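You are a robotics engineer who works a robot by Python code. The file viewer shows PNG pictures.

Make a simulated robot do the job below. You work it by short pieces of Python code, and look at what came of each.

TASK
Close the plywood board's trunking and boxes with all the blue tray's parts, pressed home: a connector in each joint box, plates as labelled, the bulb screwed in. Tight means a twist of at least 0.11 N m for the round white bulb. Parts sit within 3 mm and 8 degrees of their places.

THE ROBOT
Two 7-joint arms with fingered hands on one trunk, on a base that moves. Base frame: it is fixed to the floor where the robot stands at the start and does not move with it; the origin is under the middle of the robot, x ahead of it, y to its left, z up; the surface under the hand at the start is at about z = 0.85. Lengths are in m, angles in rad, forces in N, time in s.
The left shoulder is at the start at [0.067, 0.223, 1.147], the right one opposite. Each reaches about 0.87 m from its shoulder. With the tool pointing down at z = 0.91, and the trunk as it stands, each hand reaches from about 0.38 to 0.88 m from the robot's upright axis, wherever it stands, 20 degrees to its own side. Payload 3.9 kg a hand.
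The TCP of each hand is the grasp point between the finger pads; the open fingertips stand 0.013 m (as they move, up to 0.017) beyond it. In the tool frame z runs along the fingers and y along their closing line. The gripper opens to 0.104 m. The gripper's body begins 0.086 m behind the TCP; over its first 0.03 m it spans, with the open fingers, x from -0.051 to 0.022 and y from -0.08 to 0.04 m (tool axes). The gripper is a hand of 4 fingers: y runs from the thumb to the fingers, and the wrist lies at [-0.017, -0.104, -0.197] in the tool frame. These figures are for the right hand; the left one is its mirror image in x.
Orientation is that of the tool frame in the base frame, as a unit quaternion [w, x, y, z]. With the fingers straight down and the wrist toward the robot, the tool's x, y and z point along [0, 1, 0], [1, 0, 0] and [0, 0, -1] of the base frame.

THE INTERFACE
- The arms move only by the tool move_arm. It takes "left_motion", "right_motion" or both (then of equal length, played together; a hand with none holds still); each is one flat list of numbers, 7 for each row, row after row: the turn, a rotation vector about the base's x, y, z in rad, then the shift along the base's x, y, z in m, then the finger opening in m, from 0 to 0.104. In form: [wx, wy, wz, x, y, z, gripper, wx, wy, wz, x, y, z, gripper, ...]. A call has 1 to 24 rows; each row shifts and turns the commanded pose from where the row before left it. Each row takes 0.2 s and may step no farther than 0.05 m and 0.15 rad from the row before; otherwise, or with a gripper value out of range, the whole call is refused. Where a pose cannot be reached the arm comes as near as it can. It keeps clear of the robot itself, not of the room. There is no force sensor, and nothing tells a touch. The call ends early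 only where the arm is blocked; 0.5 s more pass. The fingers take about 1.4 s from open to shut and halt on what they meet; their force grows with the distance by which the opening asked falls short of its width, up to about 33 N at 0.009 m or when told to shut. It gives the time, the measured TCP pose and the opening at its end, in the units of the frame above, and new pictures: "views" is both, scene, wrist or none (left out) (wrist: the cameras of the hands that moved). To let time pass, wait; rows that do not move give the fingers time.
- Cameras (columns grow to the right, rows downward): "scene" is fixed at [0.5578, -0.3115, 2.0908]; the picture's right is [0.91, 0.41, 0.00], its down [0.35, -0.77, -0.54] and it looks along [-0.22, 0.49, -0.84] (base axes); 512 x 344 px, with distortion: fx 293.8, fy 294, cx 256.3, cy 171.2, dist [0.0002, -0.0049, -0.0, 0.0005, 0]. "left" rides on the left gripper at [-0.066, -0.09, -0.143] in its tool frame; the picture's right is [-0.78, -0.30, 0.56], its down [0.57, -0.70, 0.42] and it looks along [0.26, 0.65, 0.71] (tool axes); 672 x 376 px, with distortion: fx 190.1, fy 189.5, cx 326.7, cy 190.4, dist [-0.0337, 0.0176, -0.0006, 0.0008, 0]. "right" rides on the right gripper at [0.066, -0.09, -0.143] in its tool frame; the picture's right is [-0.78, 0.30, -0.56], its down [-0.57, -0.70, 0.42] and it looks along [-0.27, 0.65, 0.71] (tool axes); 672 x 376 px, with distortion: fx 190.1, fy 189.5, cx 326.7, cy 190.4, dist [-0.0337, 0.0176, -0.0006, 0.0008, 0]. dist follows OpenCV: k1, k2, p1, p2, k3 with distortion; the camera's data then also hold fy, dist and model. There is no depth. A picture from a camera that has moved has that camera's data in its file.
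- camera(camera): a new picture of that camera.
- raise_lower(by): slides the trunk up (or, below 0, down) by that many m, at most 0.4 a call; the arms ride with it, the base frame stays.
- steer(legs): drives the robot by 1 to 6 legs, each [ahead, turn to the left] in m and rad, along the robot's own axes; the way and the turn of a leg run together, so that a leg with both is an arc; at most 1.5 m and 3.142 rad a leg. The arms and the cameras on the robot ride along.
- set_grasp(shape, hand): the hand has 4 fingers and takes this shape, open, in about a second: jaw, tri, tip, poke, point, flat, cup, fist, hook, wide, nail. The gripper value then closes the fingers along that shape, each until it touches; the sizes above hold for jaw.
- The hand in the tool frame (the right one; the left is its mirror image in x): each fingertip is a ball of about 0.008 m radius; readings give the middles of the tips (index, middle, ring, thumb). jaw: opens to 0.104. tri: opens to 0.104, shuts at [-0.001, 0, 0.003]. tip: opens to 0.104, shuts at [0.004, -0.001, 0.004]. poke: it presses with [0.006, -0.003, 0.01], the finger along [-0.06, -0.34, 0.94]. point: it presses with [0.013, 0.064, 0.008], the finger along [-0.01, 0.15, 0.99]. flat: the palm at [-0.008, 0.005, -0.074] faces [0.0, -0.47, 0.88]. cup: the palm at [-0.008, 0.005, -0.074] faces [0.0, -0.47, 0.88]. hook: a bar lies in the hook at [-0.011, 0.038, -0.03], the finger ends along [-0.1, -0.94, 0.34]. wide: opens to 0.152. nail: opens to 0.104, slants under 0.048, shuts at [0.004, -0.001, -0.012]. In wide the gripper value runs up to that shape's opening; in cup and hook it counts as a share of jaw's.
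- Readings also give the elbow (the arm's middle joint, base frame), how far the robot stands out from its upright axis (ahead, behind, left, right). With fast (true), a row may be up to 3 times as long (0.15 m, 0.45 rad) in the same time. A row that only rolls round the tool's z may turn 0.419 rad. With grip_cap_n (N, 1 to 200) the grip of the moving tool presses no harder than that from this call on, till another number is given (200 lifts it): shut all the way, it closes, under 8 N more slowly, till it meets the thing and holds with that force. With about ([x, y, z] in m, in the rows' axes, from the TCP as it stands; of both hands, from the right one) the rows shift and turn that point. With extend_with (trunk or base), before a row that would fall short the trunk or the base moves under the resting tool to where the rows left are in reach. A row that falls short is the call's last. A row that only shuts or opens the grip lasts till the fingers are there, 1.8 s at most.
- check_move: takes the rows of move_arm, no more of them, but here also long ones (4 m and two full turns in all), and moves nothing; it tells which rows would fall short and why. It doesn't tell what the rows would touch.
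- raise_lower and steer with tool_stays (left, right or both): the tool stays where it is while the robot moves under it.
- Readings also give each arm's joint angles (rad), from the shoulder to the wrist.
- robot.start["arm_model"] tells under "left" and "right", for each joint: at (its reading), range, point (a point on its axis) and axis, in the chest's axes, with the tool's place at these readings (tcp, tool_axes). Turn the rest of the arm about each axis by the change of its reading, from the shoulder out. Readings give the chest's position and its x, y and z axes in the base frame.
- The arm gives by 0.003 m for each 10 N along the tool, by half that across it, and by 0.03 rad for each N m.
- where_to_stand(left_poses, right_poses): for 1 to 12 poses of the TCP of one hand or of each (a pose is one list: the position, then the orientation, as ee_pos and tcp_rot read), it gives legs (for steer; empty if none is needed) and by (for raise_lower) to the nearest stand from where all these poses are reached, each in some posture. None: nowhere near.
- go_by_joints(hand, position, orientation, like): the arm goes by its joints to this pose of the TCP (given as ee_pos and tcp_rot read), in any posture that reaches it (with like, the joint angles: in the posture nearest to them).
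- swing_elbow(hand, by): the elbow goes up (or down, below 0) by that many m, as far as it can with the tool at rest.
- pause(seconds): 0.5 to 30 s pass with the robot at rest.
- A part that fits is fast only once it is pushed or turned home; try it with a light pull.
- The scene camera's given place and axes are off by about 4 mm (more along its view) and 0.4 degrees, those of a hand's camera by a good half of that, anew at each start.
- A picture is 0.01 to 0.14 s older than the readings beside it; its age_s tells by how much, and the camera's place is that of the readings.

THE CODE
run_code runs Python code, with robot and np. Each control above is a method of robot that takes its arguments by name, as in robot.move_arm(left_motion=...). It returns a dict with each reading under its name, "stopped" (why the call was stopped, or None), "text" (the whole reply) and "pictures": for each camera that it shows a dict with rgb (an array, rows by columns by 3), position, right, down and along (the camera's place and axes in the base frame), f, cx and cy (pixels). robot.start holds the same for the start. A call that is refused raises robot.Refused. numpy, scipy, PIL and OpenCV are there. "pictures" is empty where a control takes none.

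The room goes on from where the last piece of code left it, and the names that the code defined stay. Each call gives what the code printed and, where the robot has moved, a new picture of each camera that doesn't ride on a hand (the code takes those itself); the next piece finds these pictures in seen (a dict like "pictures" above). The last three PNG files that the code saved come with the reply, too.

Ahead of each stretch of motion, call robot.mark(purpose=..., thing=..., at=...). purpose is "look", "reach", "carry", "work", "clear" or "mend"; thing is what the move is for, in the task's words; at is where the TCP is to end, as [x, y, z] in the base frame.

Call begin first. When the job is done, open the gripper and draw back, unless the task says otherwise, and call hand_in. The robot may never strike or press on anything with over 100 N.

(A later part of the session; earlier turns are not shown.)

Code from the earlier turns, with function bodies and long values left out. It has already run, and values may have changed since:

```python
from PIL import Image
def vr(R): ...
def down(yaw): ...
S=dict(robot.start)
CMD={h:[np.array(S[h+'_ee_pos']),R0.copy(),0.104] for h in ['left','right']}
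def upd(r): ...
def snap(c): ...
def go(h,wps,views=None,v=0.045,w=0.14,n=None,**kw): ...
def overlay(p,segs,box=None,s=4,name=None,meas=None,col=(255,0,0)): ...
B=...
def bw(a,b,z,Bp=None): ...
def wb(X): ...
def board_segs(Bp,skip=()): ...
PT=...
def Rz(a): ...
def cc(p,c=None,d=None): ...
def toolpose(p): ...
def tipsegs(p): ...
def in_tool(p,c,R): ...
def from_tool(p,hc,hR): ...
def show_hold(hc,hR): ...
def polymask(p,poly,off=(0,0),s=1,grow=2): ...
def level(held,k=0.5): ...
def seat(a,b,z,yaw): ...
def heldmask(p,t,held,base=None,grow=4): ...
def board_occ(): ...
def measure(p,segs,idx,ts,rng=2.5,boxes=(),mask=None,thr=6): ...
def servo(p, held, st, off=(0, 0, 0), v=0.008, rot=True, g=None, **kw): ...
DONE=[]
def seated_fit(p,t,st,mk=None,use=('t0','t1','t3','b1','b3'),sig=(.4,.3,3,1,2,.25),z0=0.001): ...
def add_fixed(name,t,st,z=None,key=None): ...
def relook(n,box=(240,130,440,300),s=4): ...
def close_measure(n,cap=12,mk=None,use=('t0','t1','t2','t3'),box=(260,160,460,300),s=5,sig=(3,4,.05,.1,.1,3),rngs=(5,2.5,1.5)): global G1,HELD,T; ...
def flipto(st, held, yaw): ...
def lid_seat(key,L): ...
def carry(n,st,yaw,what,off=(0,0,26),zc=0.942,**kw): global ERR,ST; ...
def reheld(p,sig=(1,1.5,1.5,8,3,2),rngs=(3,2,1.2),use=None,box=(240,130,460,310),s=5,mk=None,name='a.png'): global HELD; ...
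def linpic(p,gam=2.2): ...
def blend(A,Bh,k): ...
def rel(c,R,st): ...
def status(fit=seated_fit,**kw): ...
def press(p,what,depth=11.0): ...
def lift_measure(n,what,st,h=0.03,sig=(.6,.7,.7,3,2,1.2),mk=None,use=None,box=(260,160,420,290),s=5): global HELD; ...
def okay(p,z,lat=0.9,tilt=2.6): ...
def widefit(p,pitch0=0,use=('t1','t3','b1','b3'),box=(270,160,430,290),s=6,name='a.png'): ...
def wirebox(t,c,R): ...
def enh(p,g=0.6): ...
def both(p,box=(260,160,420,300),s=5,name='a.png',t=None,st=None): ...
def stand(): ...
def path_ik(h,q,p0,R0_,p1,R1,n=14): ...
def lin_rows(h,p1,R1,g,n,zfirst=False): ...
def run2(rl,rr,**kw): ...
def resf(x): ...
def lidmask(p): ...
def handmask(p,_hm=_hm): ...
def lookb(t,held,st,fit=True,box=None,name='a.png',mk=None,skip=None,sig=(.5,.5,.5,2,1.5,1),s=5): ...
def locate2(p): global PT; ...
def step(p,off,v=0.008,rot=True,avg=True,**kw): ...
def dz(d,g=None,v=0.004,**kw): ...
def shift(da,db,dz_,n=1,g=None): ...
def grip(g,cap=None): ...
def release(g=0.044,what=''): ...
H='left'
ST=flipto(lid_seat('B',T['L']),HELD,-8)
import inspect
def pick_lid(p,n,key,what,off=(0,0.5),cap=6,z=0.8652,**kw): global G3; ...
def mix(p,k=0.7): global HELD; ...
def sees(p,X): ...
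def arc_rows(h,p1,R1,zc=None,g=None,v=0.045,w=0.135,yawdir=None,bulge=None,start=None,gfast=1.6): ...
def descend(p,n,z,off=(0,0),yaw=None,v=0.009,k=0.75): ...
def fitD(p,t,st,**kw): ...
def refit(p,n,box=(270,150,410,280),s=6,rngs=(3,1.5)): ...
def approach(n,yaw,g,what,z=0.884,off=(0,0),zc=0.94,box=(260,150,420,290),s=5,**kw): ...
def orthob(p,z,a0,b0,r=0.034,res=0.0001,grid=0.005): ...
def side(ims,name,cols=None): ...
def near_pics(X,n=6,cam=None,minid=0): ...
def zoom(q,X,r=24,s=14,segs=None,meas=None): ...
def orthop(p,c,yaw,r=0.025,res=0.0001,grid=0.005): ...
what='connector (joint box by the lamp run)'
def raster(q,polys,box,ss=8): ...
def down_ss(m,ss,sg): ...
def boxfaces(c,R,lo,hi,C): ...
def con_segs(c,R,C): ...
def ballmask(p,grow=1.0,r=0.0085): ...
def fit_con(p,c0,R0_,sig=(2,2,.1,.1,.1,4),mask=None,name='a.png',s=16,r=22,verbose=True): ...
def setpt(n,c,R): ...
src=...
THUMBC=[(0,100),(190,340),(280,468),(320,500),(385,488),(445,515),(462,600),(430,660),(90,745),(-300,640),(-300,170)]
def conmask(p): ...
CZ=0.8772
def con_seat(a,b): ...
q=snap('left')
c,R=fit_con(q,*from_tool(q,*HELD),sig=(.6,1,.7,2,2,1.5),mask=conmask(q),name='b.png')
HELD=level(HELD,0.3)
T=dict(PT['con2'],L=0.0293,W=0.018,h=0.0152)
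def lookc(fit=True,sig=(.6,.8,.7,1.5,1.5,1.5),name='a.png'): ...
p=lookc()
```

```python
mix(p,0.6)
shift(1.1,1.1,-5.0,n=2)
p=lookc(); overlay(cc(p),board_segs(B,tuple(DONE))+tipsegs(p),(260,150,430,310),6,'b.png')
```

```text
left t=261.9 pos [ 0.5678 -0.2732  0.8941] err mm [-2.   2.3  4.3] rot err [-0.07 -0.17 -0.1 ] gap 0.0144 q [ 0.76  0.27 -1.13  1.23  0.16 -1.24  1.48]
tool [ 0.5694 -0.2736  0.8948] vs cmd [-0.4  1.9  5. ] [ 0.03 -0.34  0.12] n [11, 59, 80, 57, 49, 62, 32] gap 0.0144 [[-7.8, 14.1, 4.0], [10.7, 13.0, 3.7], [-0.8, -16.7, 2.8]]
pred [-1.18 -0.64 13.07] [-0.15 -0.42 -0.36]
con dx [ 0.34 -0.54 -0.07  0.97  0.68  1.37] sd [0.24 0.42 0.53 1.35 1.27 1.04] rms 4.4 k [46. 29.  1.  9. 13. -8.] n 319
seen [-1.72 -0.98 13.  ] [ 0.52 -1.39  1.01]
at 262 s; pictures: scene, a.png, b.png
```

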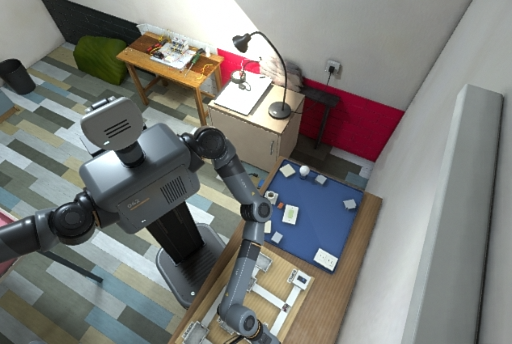

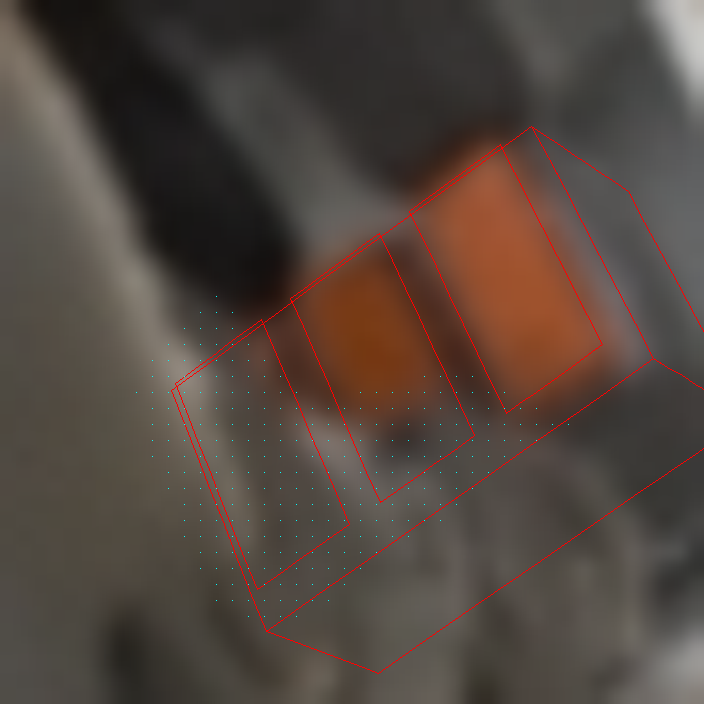

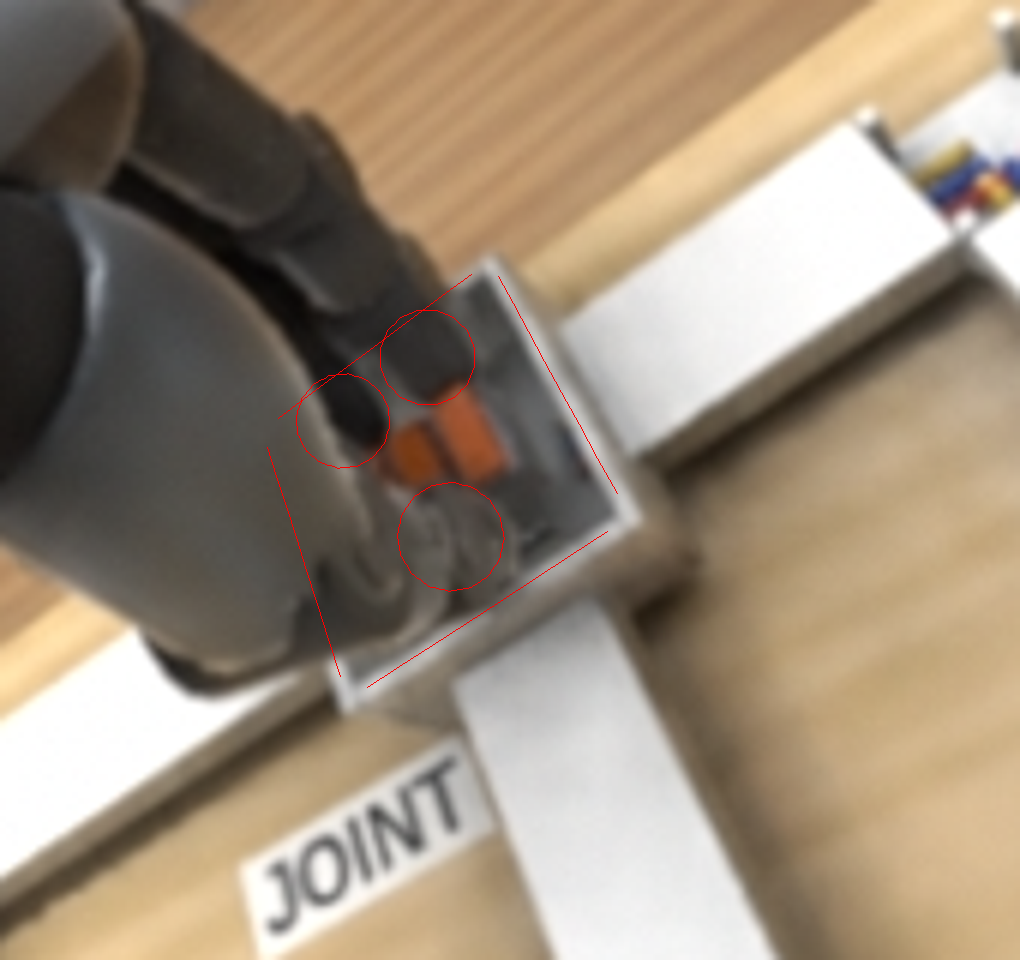

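```python
shift(0.4,0.6,6.2,n=2)
p=lookc(); overlay(cc(p),board_segs(B,tuple(DONE))+tipsegs(p),(260,150,430,310),6,'b.png')
```

```text
left t=262.7 pos [ 0.5693 -0.2714  0.8963] err mm [-1.   3.6  0.3] rot err [ 0.14  0.3  -0.01] gap 0.013 q [ 0.76  0.28 -1.12  1.24  0.17 -1.25  1.48]
tool [ 0.5693 -0.2715  0.897 ] vs cmd [-1.   3.5  1. ] [0.14 0.1  0.2 ] n [11, 61, 75, 58, 20, 62, 14] gap 0.013 [[-7.8, 14.1, 4.0], [11.1, 13.2, 4.2], [-0.8, -16.7, 2.8]]
pred [-1.59  1.49 15.28] [-0.1   0.03 -0.28]
con dx [ 0.27 -0.33 -0.24  0.74  0.02  0.71] sd [0.25 0.4  0.56 1.28 1.26 1.02] rms 4.3 k [45. 21.  0.  8. 16. -9.] n 318
seen [-1.92  1.22 15.04] [-0.09 -0.71  0.43]
at 263 s; pictures: scene, a.png, b.png
```

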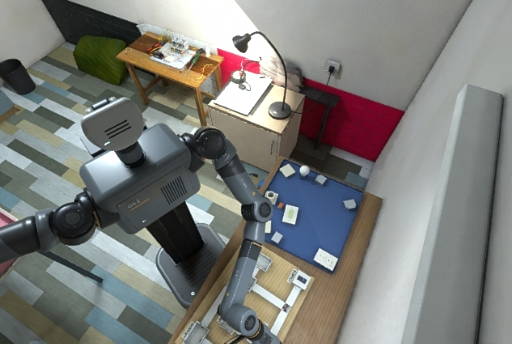

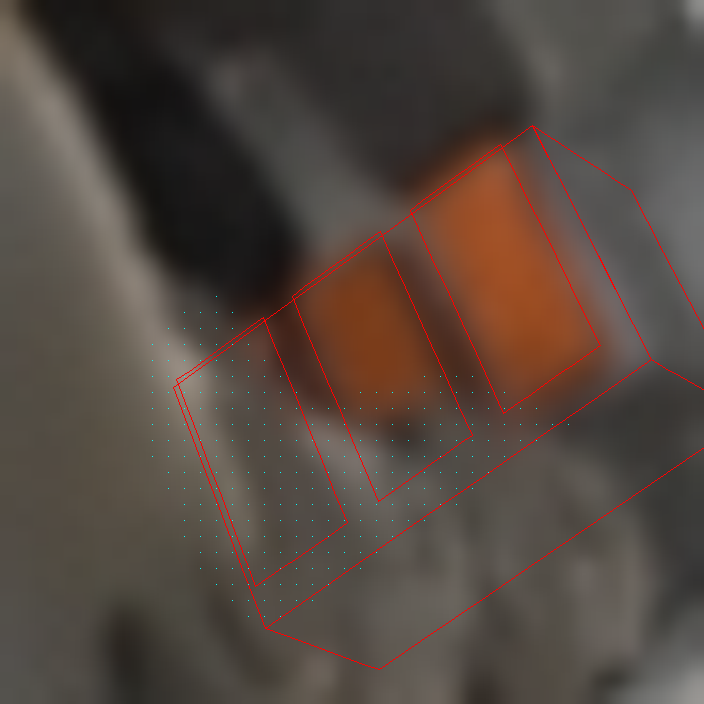

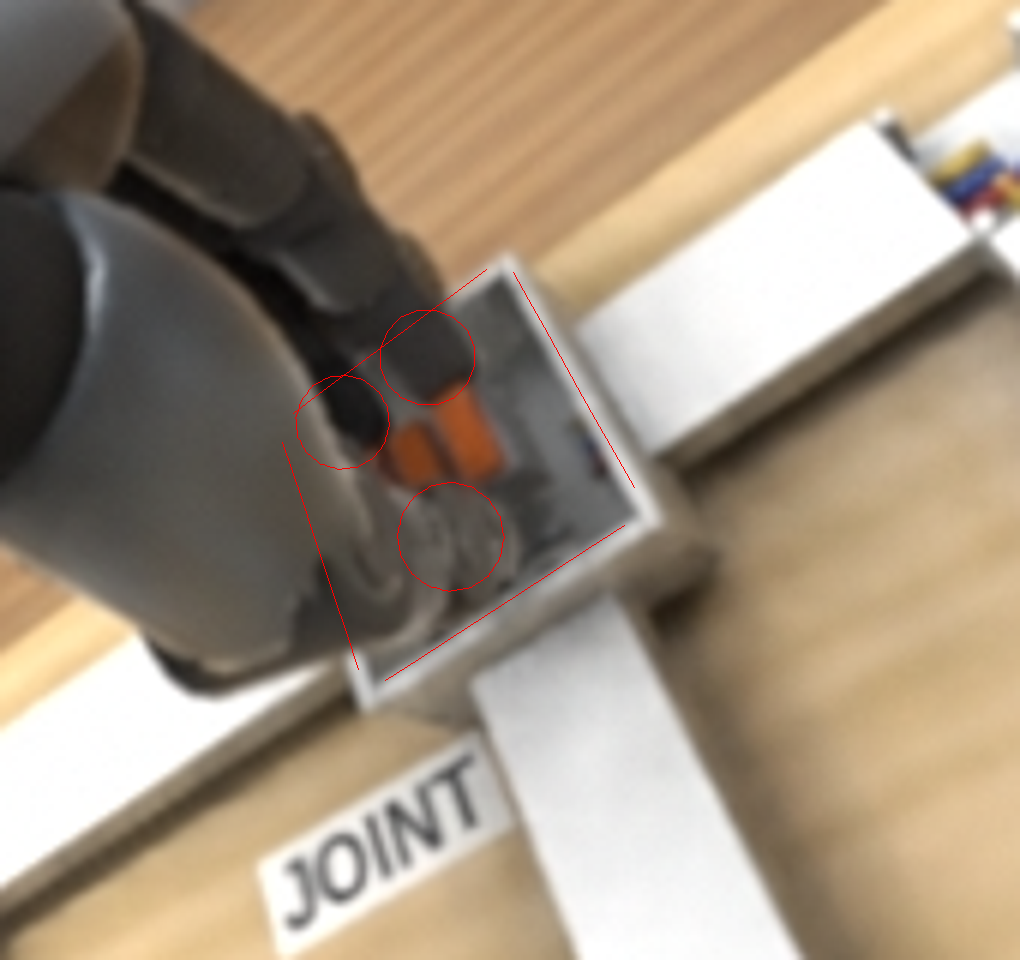

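```python
mix(p,0.7)
shift(2.0,-1.6,0.3,n=1)
p=lookc(); overlay(cc(p),board_segs(B,tuple(DONE))+tipsegs(p),(260,150,430,310),6,'b.png')
```

```text
left t=263.2 pos [ 0.5705 -0.2725  0.8977] err mm [-1.6  4.3  1.4] rot err [0.12 0.14 0.15] gap 0.013 q [ 0.77  0.28 -1.13  1.23  0.18 -1.25  1.49]
tool [ 0.572  -0.2727  0.8974] vs cmd [-0.   4.1  1.1] [0.08 0.02 0.31] n [18, 58, 80, 61, 64, 62, 65] gap 0.013 [[-7.8, 14.1, 4.0], [11.1, 13.2, 4.2], [-0.8, -16.7, 2.8]]
pred [ 1.03  0.44 15.53] [-0.14 -0.58  0.32]
con dx [ 0.06 -0.17 -0.15  0.3   0.09  0.65] sd [0.27 0.41 0.57 1.3  1.27 1.01] rms 4.2 k [ 44.  21.   0.   8.  15. -11.] n 314
seen [ 0.87  0.37 15.38] [-0.06 -0.88  0.96]
at 263 s; pictures: scene, a.png, b.png
```

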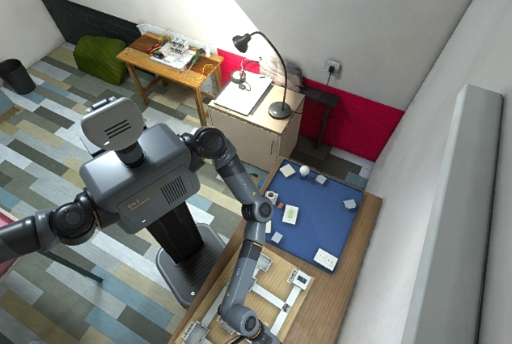

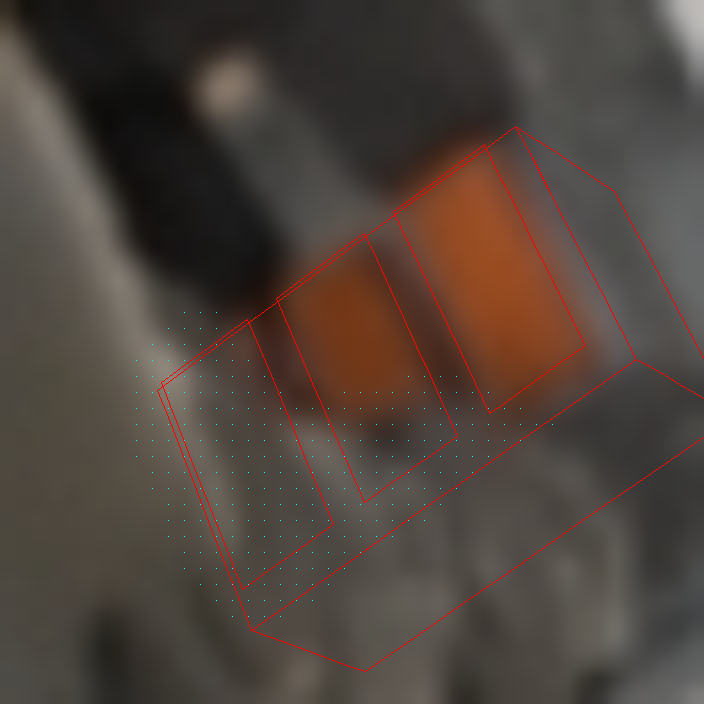

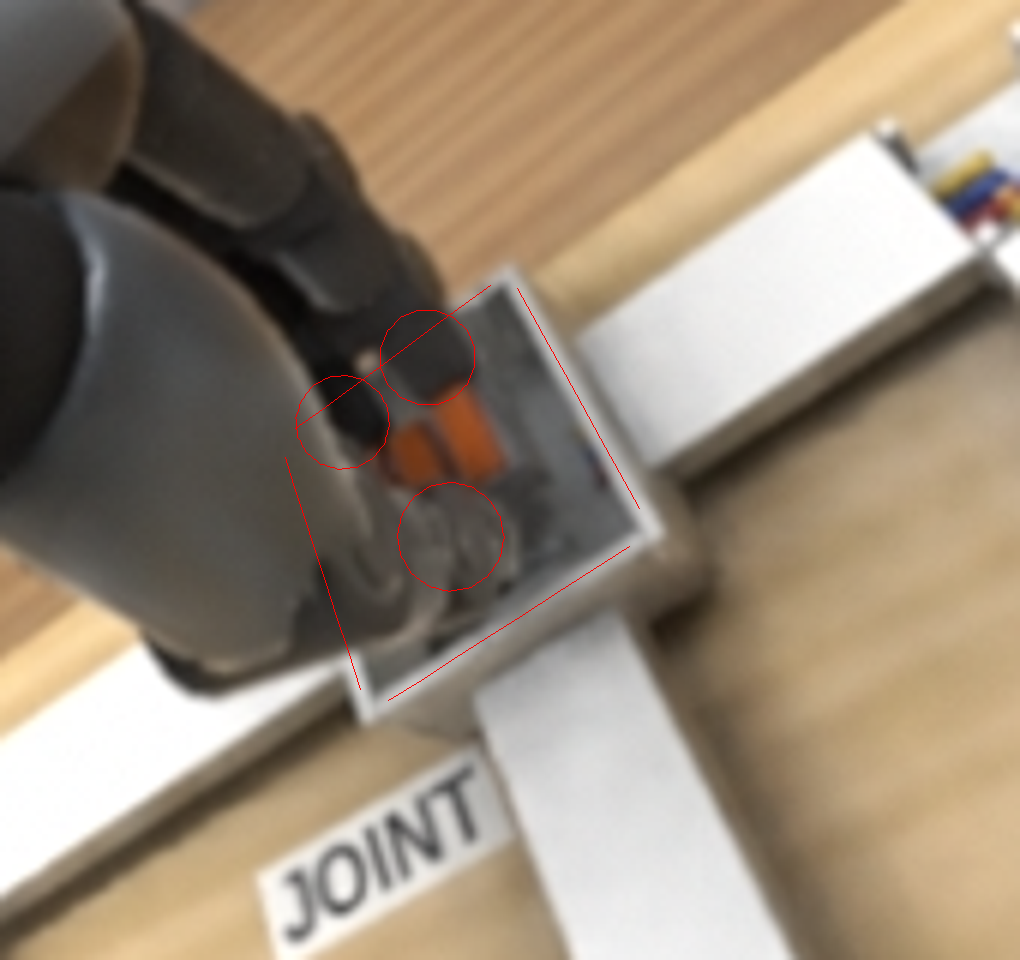

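```python
mix(p,0.7)
go(H,[(CMD[H][0]+Rz(B['yaw'])@np.array([-0.5,-0.1,-3.2])*1e-3,Rz(-0.7)@CMD[H][1],None)],n=2)
p=lookc(); overlay(cc(p),board_segs(B,tuple(DONE))+tipsegs(p),(260,150,430,310),6,'b.png')
```

```text
left t=263.7 pos [ 0.5704 -0.2734  0.8965] err mm [-1.2  3.4  3.4] rot err [ 0.09 -0.18  0.28] gap 0.0131 q [ 0.77  0.28 -1.14  1.23  0.18 -1.24  1.48]
tool [ 0.5713 -0.2735  0.8971] vs cmd [-0.3  3.3  4. ] [ 0.03 -0.24  0.45] n [12, 58, 79, 54, 39, 62, 33] gap 0.0131 [[-7.8, 14.1, 4.0], [11.2, 13.1, 3.1], [-0.8, -16.7, 2.8]]
pred [ 0.34 -0.49 15.14] [-0.1  -1.05  0.21]
con dx [-0.01 -0.12 -0.15  0.52  0.34  0.62] sd [0.24 0.41 0.55 1.28 1.26 0.95] rms 4.7 k [ 49.  21.   1.   9.  15. -13.] n 312
seen [ 0.22 -0.48 14.99] [ 0.23 -1.56  0.84]
at 264 s; pictures: scene, a.png, b.png
```

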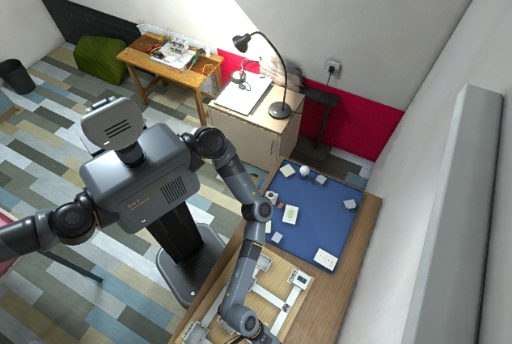

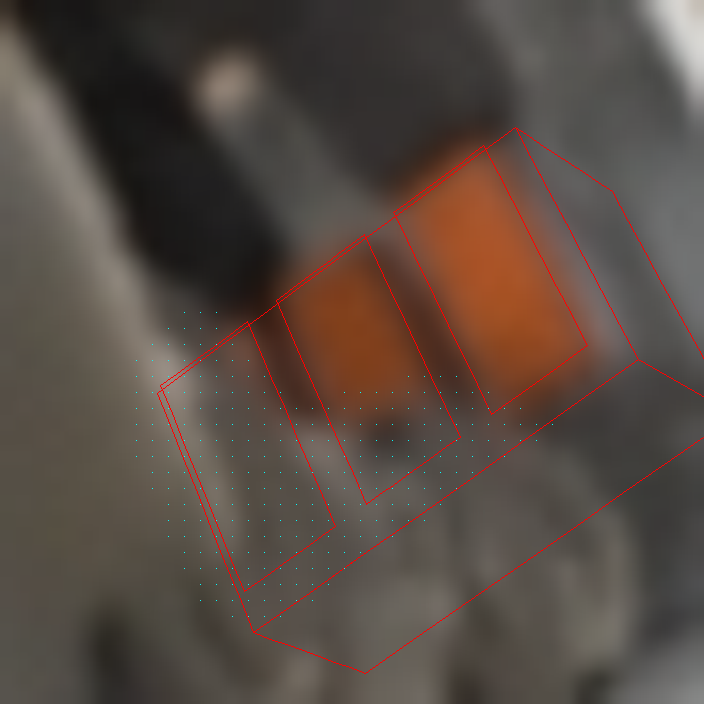

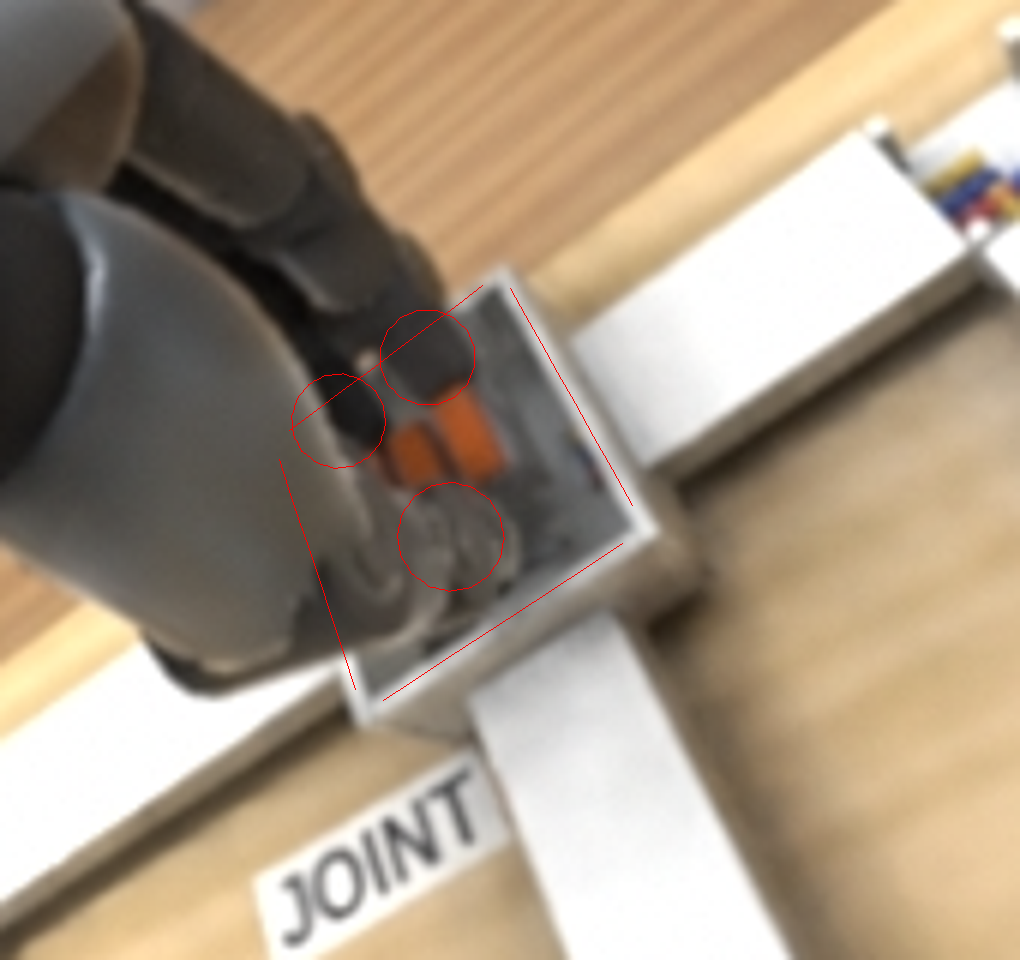

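```python
mix(p,0.3)
shift(0,-0.2,2.8)
p=lookc(name='c.png')
d_,a_=rel(*p['seen'],ST)
if abs(d_[0])<0.65 and abs(d_[1])<0.65:
    grip(0.021); upd(robot.pause(seconds=0.5))
    p=lookc(fit=False); 
    c,R=fit_con(p,ST[0]+[0,0,0.002],ST[1],sig=(1,1,2,3,3,3),mask=conmask(p)|ballmask(p)); print(*rel(c,R,ST))
overlay(cc(p),board_segs(B,tuple(DONE))+con_segs(*ST,cc(p)['position']),(290,180,400,290),9,'b.png')
```

```text
left t=264.1 pos [ 0.57   -0.2735  0.8966] err mm [-1.5  3.5  0.7] rot err [ 0.09 -0.18  0.12] gap 0.0131 q [ 0.77  0.28 -1.14  1.23  0.18 -1.24  1.48]
tool [ 0.5714 -0.2736  0.897 ] vs cmd [-0.1  3.4  1.1] [ 0.09 -0.24  0.31] n [17, 57, 81, 60, 66, 62, 65] gap 0.0131 [[-7.8, 14.1, 4.0], [11.2, 13.2, 3.6], [-0.8, -16.7, 2.8]]
pred [ 0.46 -0.59 14.93] [ 0.06 -1.19  0.25]
con dx [ 0.03 -0.15 -0.04  0.23  0.15  0.35] sd [0.24 0.41 0.56 1.31 1.26 0.99] rms 4.0 k [ 43.  20.  -1.   8.  14. -13.] n 313
seen [ 0.31 -0.62 14.89] [ 0.21 -1.43  0.61]
left t=265.6 pos [ 0.5685 -0.2728  0.8971] err mm [-3.   4.2  1.2] rot err [0.19 0.05 0.12] gap 0.0218 q [ 0.77  0.28 -1.13  1.24  0.18 -1.24  1.48]
tool [ 0.5706 -0.2744  0.8986] vs cmd [-1.   2.7  2.7] [ 0.   -0.16  0.21] n [14, 57, 81, 62, 67, 62, 65] gap 0.0214 [[-8.3, 16.4, 4.1], [10.9, 15.9, 2.9], [0.3, -18.4, 3.3]]
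pred [-0.3  -1.44 16.58] [-0.04 -1.13  0.16]
con dx [-0.81 -0.89 -1.59  2.46  2.43  2.38] sd [0.4  0.72 1.23 2.59 2.62 1.63] rms 4.7 k [37. 43.  5.  6. 20. -7.] n 216
[-0.89  0.81  0.41] [ 2.43 -2.46  2.38]
at 266 s; pictures: scene, c.png, a.png, b.png
```

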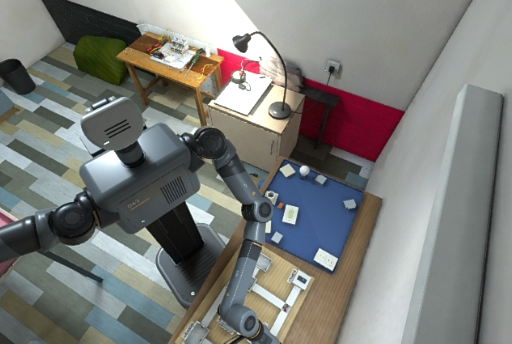

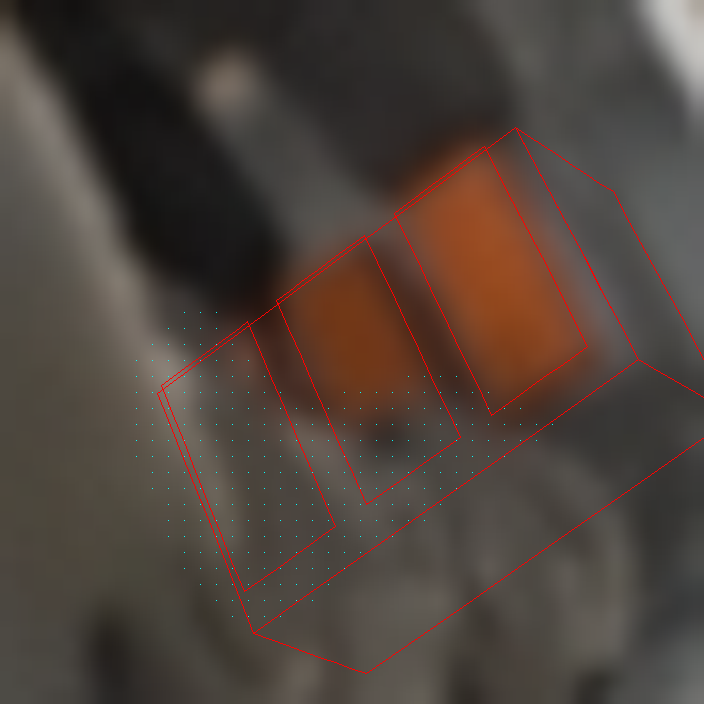

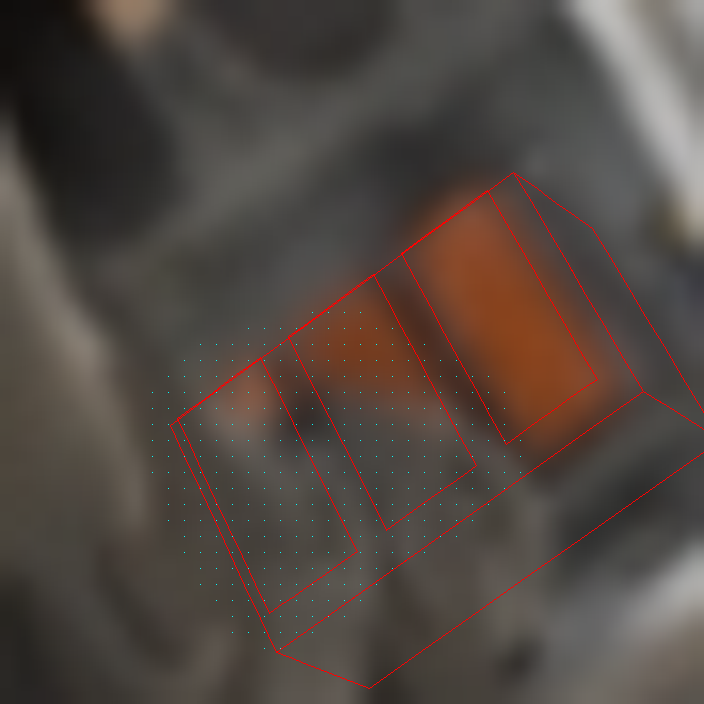

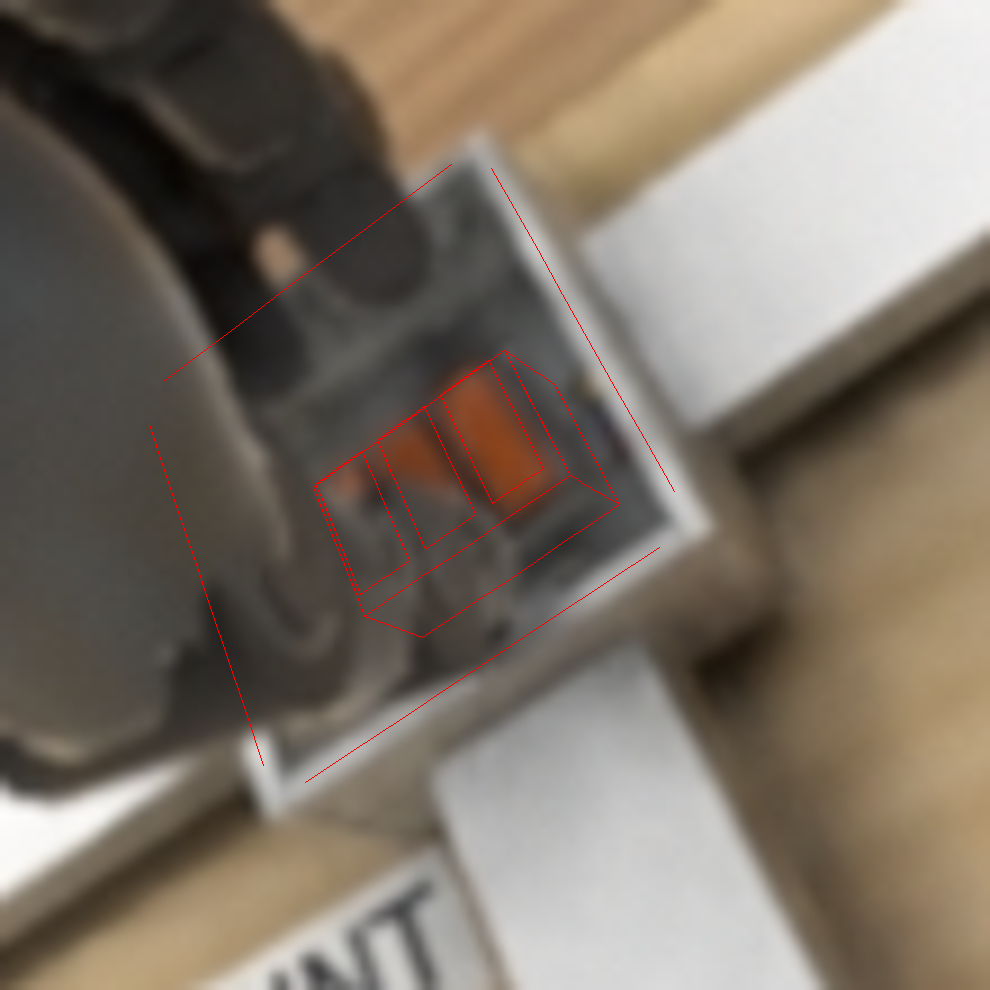

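```python
p_rest=p
c_rest=fit_con(p,ST[0]+[0,0,0.001],ST[1],sig=(.7,.7,3,.1,.1,2),mask=conmask(p)|ballmask(p),name=None); print(*rel(*c_rest,ST))
robot.mark(purpose='work',thing=what,at=[float(x) for x in ST[0]+[0,0,0.0137]])
tp,tR=toolpose(p); print((wb(tp)-wb(ST[0]))*1e3)
grip(0.0,12)
R_=down(B['yaw']); tgt=ST[0]+Rz(B['yaw'])@np.array([0,-0.0006,0.0137]); e=np.array([-0.0003,0.0028,0.001])
go(H,[(tgt-e,R_,None)],v=0.004)
p=lookc(fit=False); tp,tR=toolpose(p); print((wb(tp)-wb(ST[0]))*1e3)
overlay(cc(p),board_segs(B,tuple(DONE))+con_segs(*ST,cc(p)['position'])+tipsegs(p),(290,180,400,290),9,'b.png')
```

```text
con dx [-0.93 -0.64 -1.15  0.    0.    1.73] sd [0.35 0.59 1.   0.1  0.1  1.49] rms 5.4 k [36. 44.  4.  8. 20. -7.] n 208
[-0.64  0.93 -0.15] [0.   0.   1.73]
[ 1.81958493 -2.58839494 21.42681999]
left t=267.4 pos [ 0.5716 -0.2739  0.897 ] err mm [0.1 3.1 1.1] rot err [-0.03  0.31 -0.05] gap 0.0001 q [ 0.77  0.28 -1.13  1.23  0.18 -1.24  1.48]
left t=268.4 pos [ 0.5713 -0.2725  0.8943] err mm [2.  2.5 4.4] rot err [-0.26 -0.23 -0.24] gap 0.0001 q [ 0.77  0.26 -1.14  1.22  0.15 -1.26  1.52]
tool [ 0.5715 -0.2738  0.8955] vs cmd [2.2 1.2 5.6] [-0.31 -0.45  0.05] n [19, 63, 78, 65, 63, 61, 65] gap 0.0001 [[-6.8, 5.1, 3.1], [10.7, 3.9, 4.6], [0.1, -3.6, 3.0]]
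pred [ 0.56 -0.81 13.44] [ 0.08 -1.85  2.88]
[ 2.66588832 -1.86798749 18.31554858]
at 268 s; pictures: scene, b.png
```

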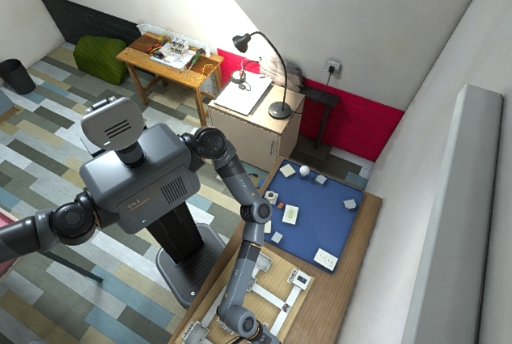

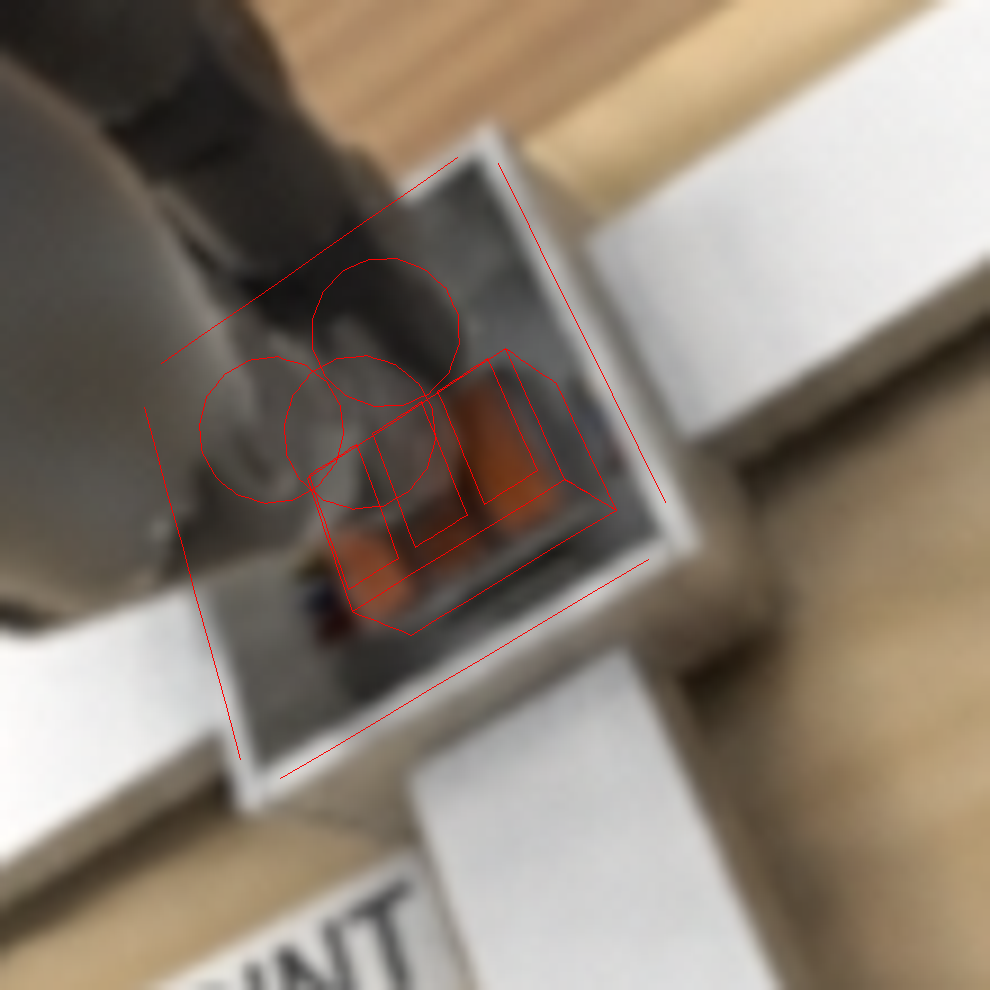

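```python
SHUTM=[(0,0),(330,0),(470,300),(462,385),(440,410),(455,450),(440,490),(390,515),(320,520),(190,590),(0,640)]
def shutmask(p): return polymask(p,SHUTM,(290,180),9,1)
for sg in ((2,2,.1,.1,.1,3),(2,2,3,8,4,3)):
    c,R=fit_con(p,ST[0]+Rz(B['yaw'])@[-0.002,0,0.0],ST[1],sig=sg,mask=shutmask(p)); print(*rel(c,R,ST))
def enh2(p,box,s,name=None,lo=None,hi=None):
    im=np.asarray(p['rgb'],float)[box[1]:box[3],box[0]:box[2]]; lo=np.percentile(im,1) if lo is None else lo; hi=np.percentile(im,85) if hi is None else hi
    I=Image.fromarray((np.clip((im-lo)/(hi-lo),0,1)**0.8*255).astype(np.uint8)).resize((im.shape[1]*s,im.shape[0]*s),Image.BICUBIC)
    if name: I.save(name)
    return I
side([enh2(p_rest,(312,200,368,266),12),enh2(p,(312,200,368,266),12)],'b.png')
```

```text
con dx [-0.21 -1.96  0.    0.    0.    1.99] sd [0.23 0.33 0.1  0.1  0.1  1.19] rms 7.6 k [26. 15. -7. 12.  9.  9.] n 401
[-3.96  0.21  0.  ] [0.   0.   1.99]
con dx [-0.82 -1.03 -1.1   9.52  1.99  1.76] sd [0.72 0.99 1.69 5.53 2.38 1.53] rms 7.3 k [27. 15. -5. 11.  9. 10.] n 408
[-3.03  0.82 -1.1 ] [ 1.99 -9.52  1.76]
at 268 s; pictures: a.png, b.png
```

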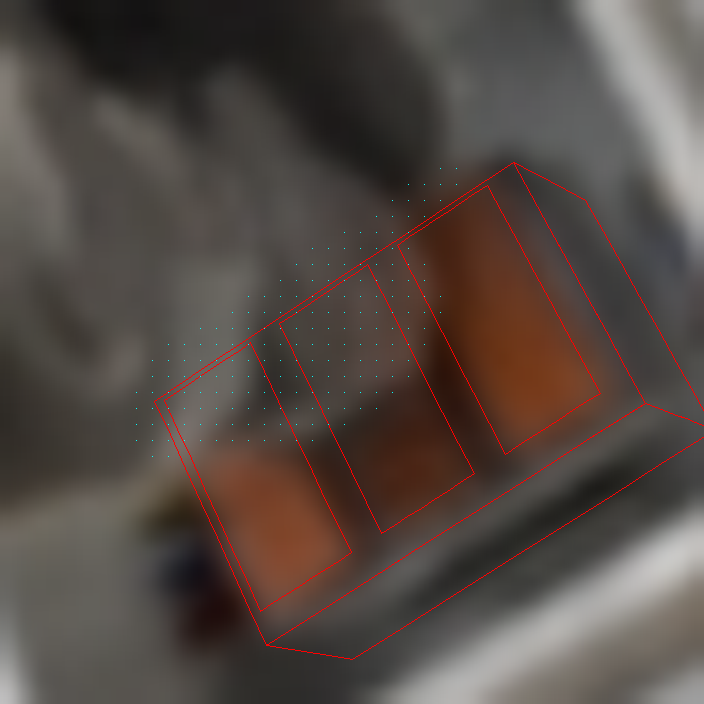

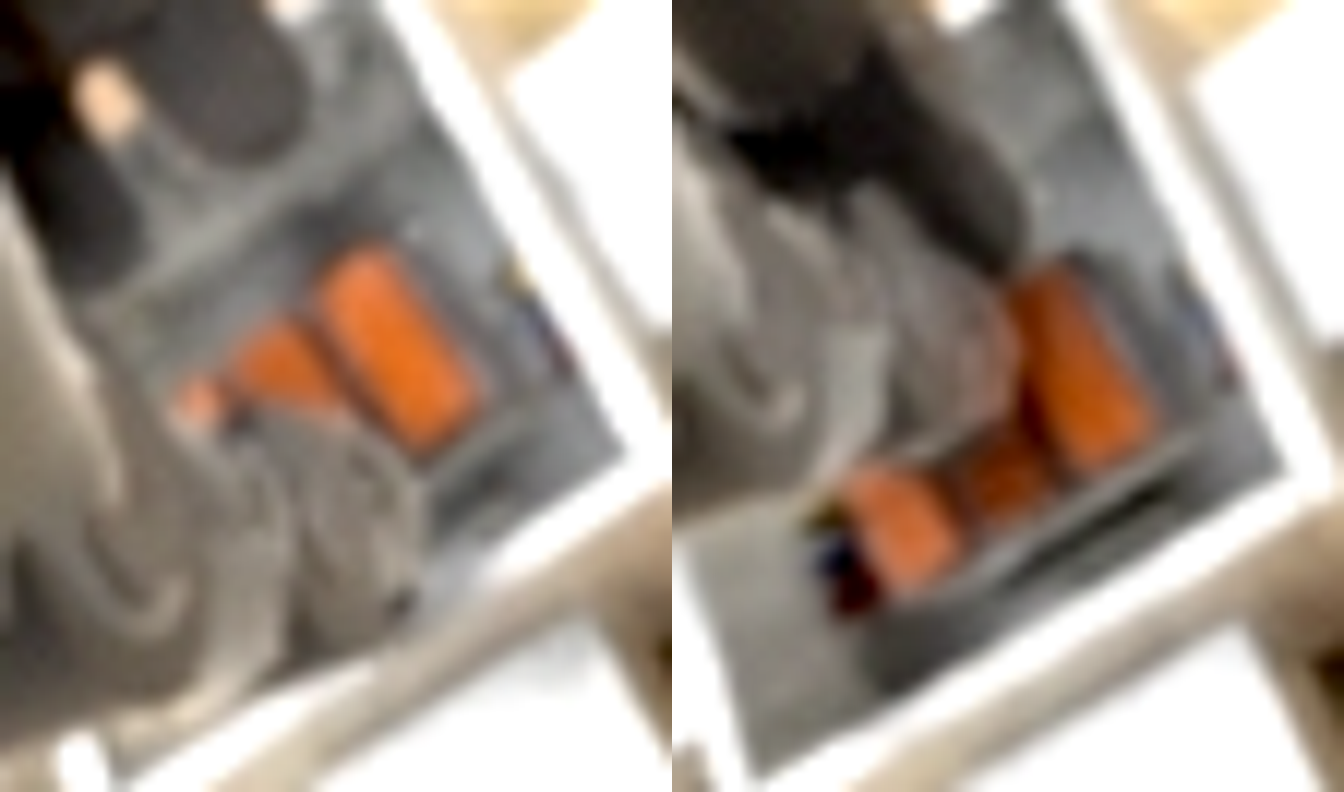

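```python
robot.mark(purpose='mend',thing=what,at=[float(x) for x in ST[0]+[0,0.006,0.014]])
go(H,[(CMD[H][0]+[-0.001,0,0.012],None,None),(CMD[H][0]+Rz(B['yaw'])@[-0.002,0.007,0.024],None,None)],v=0.012)
r=upd(robot.set_grasp(shape='poke',hand='left')); print(r['text'][:600])
p=lookc(fit=False); print(np.round(p['tips']*1e3,1).tolist()); tp,tR=toolpose(p); print((wb(tp)-wb(ST[0]))*1e3)
overlay(cc(p),board_segs(B,tuple(DONE))+con_segs(*ST,cc(p)['position'])+tipsegs(p),(270,160,420,310),7,'b.png')
```

```text
left t=269.7 pos [ 0.5655 -0.264   0.9149] err mm [-2.8  3.7  1. ] rot err [-0.4   0.11 -0.  ] gap 0.0001 q [ 0.75  0.31 -1.1   1.32  0.16 -1.33  1.5 ]
time: 271.6
left_ee_pos: [0.5655, -0.2641, 0.9149]
left_tcp_rot: [0.002, 0.754, 0.656, -0.003]
left_finger_gap: 0.0001
left_shape: poke
left_fingertips: [[-0.0059, -0.0062, 0.0008], [0.0112, -0.0032, -0.0397], [0.0304, -0.0066, -0.0494], [-0.0174, 0.0026, -0.0331]]
left_joint angles: [0.75, 0.305, -1.105, 1.321, 0.161, -1.326, 1.501]
left_elbow: [0.3719, 0.1027, 1.1461]
right_ee_pos: [0.2211, -0.5012, 1.1299]
right_tcp_rot: [-0.399, 0.698, 0.117, 0.583]
right_finger_gap: 0.0444
right_shape: nail
right_fingertips: [[0.0097, 0.0298, -0.0107], [-0.0101, -0.004, -0.0455], [-0.0308, -0.007, -0.0542
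tool [ 0.5679 -0.2647  0.9146] vs cmd [-0.4  3.1  0.7] [-0.25 -0.03  0.1 ] n [28, 70, 83, 65, 37, 62, 60] gap 0.0001 [[-5.9, -6.2, 0.8], [11.2, -3.2, -39.7], [-17.4, 2.6, -33.1]]
pred [-4.29  7.73 32.52] [ 0.09 -1.42  2.93]
[[-5.9, -6.2, 0.8], [11.2, -3.2, -39.7], [30.4, -6.6, -49.4], [-17.4, 2.6, -33.1]]
[-2.14402236  6.67151099 37.37491401]
at 272 s; pictures: scene, b.png
```

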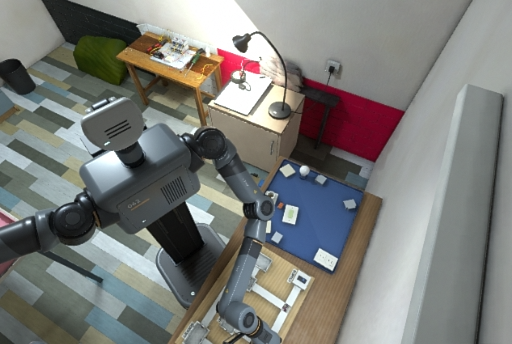

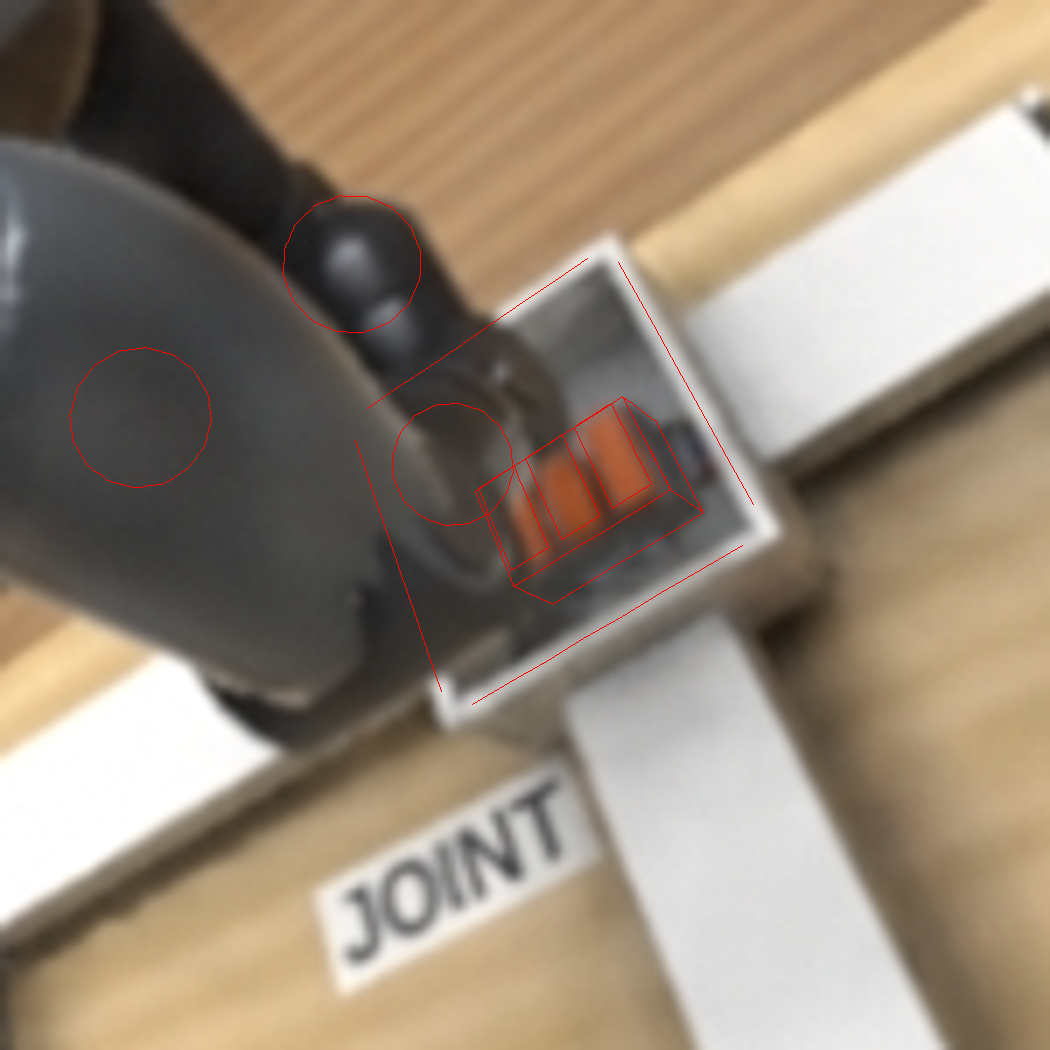

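```python
POKEM=[(0,0),(170,0),(320,160),(420,205),(490,320),(555,370),(572,430),(545,458),(528,470),(512,510),(515,630),(290,755),(190,665),(0,570)]
def pokemask(p): return polymask(p,POKEM,(270,160),7,1)
p_rest=p
for sg in ((.6,.6,3,.1,.1,2),(2,2,.1,.1,.1,2)):
    c,R=fit_con(p,ST[0],ST[1],sig=sg,mask=pokemask(p),name='c.png'); print(*rel(c,R,ST))
POKE=np.array([-0.006,-0.003,0.010])
def poke_to(p,X,z,R=None,v=0.006,k=1.0):
    tp,tR=toolpose(p); e=(tp-CMD[H][0])*k; R=CMD[H][1] if R is None else R
    return go(H,[(np.array([X[0],X[1],z])-R@POKE-e,R,None)],v=v)
robot.mark(purpose='work',thing=what,at=[float(x) for x in ST[0]-CMD[H][1]@POKE])
poke_to(p,ST[0]+Rz(B['yaw'])@[-0.0008,0.0003,0],CZ+0.003,v=0.01)
p=lookc(fit=False); tp,tR=toolpose(p); print('poke pt',((wb(tp+tR@POKE)-wb(ST[0]))*1e3).round(1))
overlay(cc(p),board_segs(B,tuple(DONE))+con_segs(*ST,cc(p)['position']),(290,180,400,290),9,'b.png')
```

```text
con dx [-0.07 -0.12 -0.98  0.    0.   -0.49] sd [0.24 0.4  0.79 0.1  0.1  0.9 ] rms 5.8 k [60. 36.  4.  5. 13.  2.] n 342
[-0.12  0.07 -0.98] [ 0.    0.   -0.49]
con dx [ 0.18 -0.58  0.    0.    0.   -0.49] sd [0.13 0.24 0.1  0.1  0.1  0.86] rms 5.8 k [60. 37.  4.  4. 13.  2.] n 340
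[-0.58 -0.18  0.  ] [ 0.    0.   -0.49]
left t=272.7 pos [ 0.5705 -0.2667  0.8904] err mm [-2.1  2.   0.9] rot err [-0.4   0.11 -0.  ] gap 0.0001 q [ 0.75  0.27 -1.12  1.23  0.15 -1.26  1.52]
tool [ 0.5722 -0.2664  0.8905] vs cmd [-0.4  2.3  1. ] [-0.27 -0.02  0.08] n [19, 63, 75, 63, 57, 55, 65] gap 0.0001 [[-5.1, -10.9, -2.3], [11.1, -3.3, -46.1], [-16.8, -0.4, -33.9]]
pred [0.17 6.55 8.47] [ 0.08 -1.41  2.91]
poke pt [-0.7 -0.6  3.4]
at 273 s; pictures: scene, c.png, b.png
```

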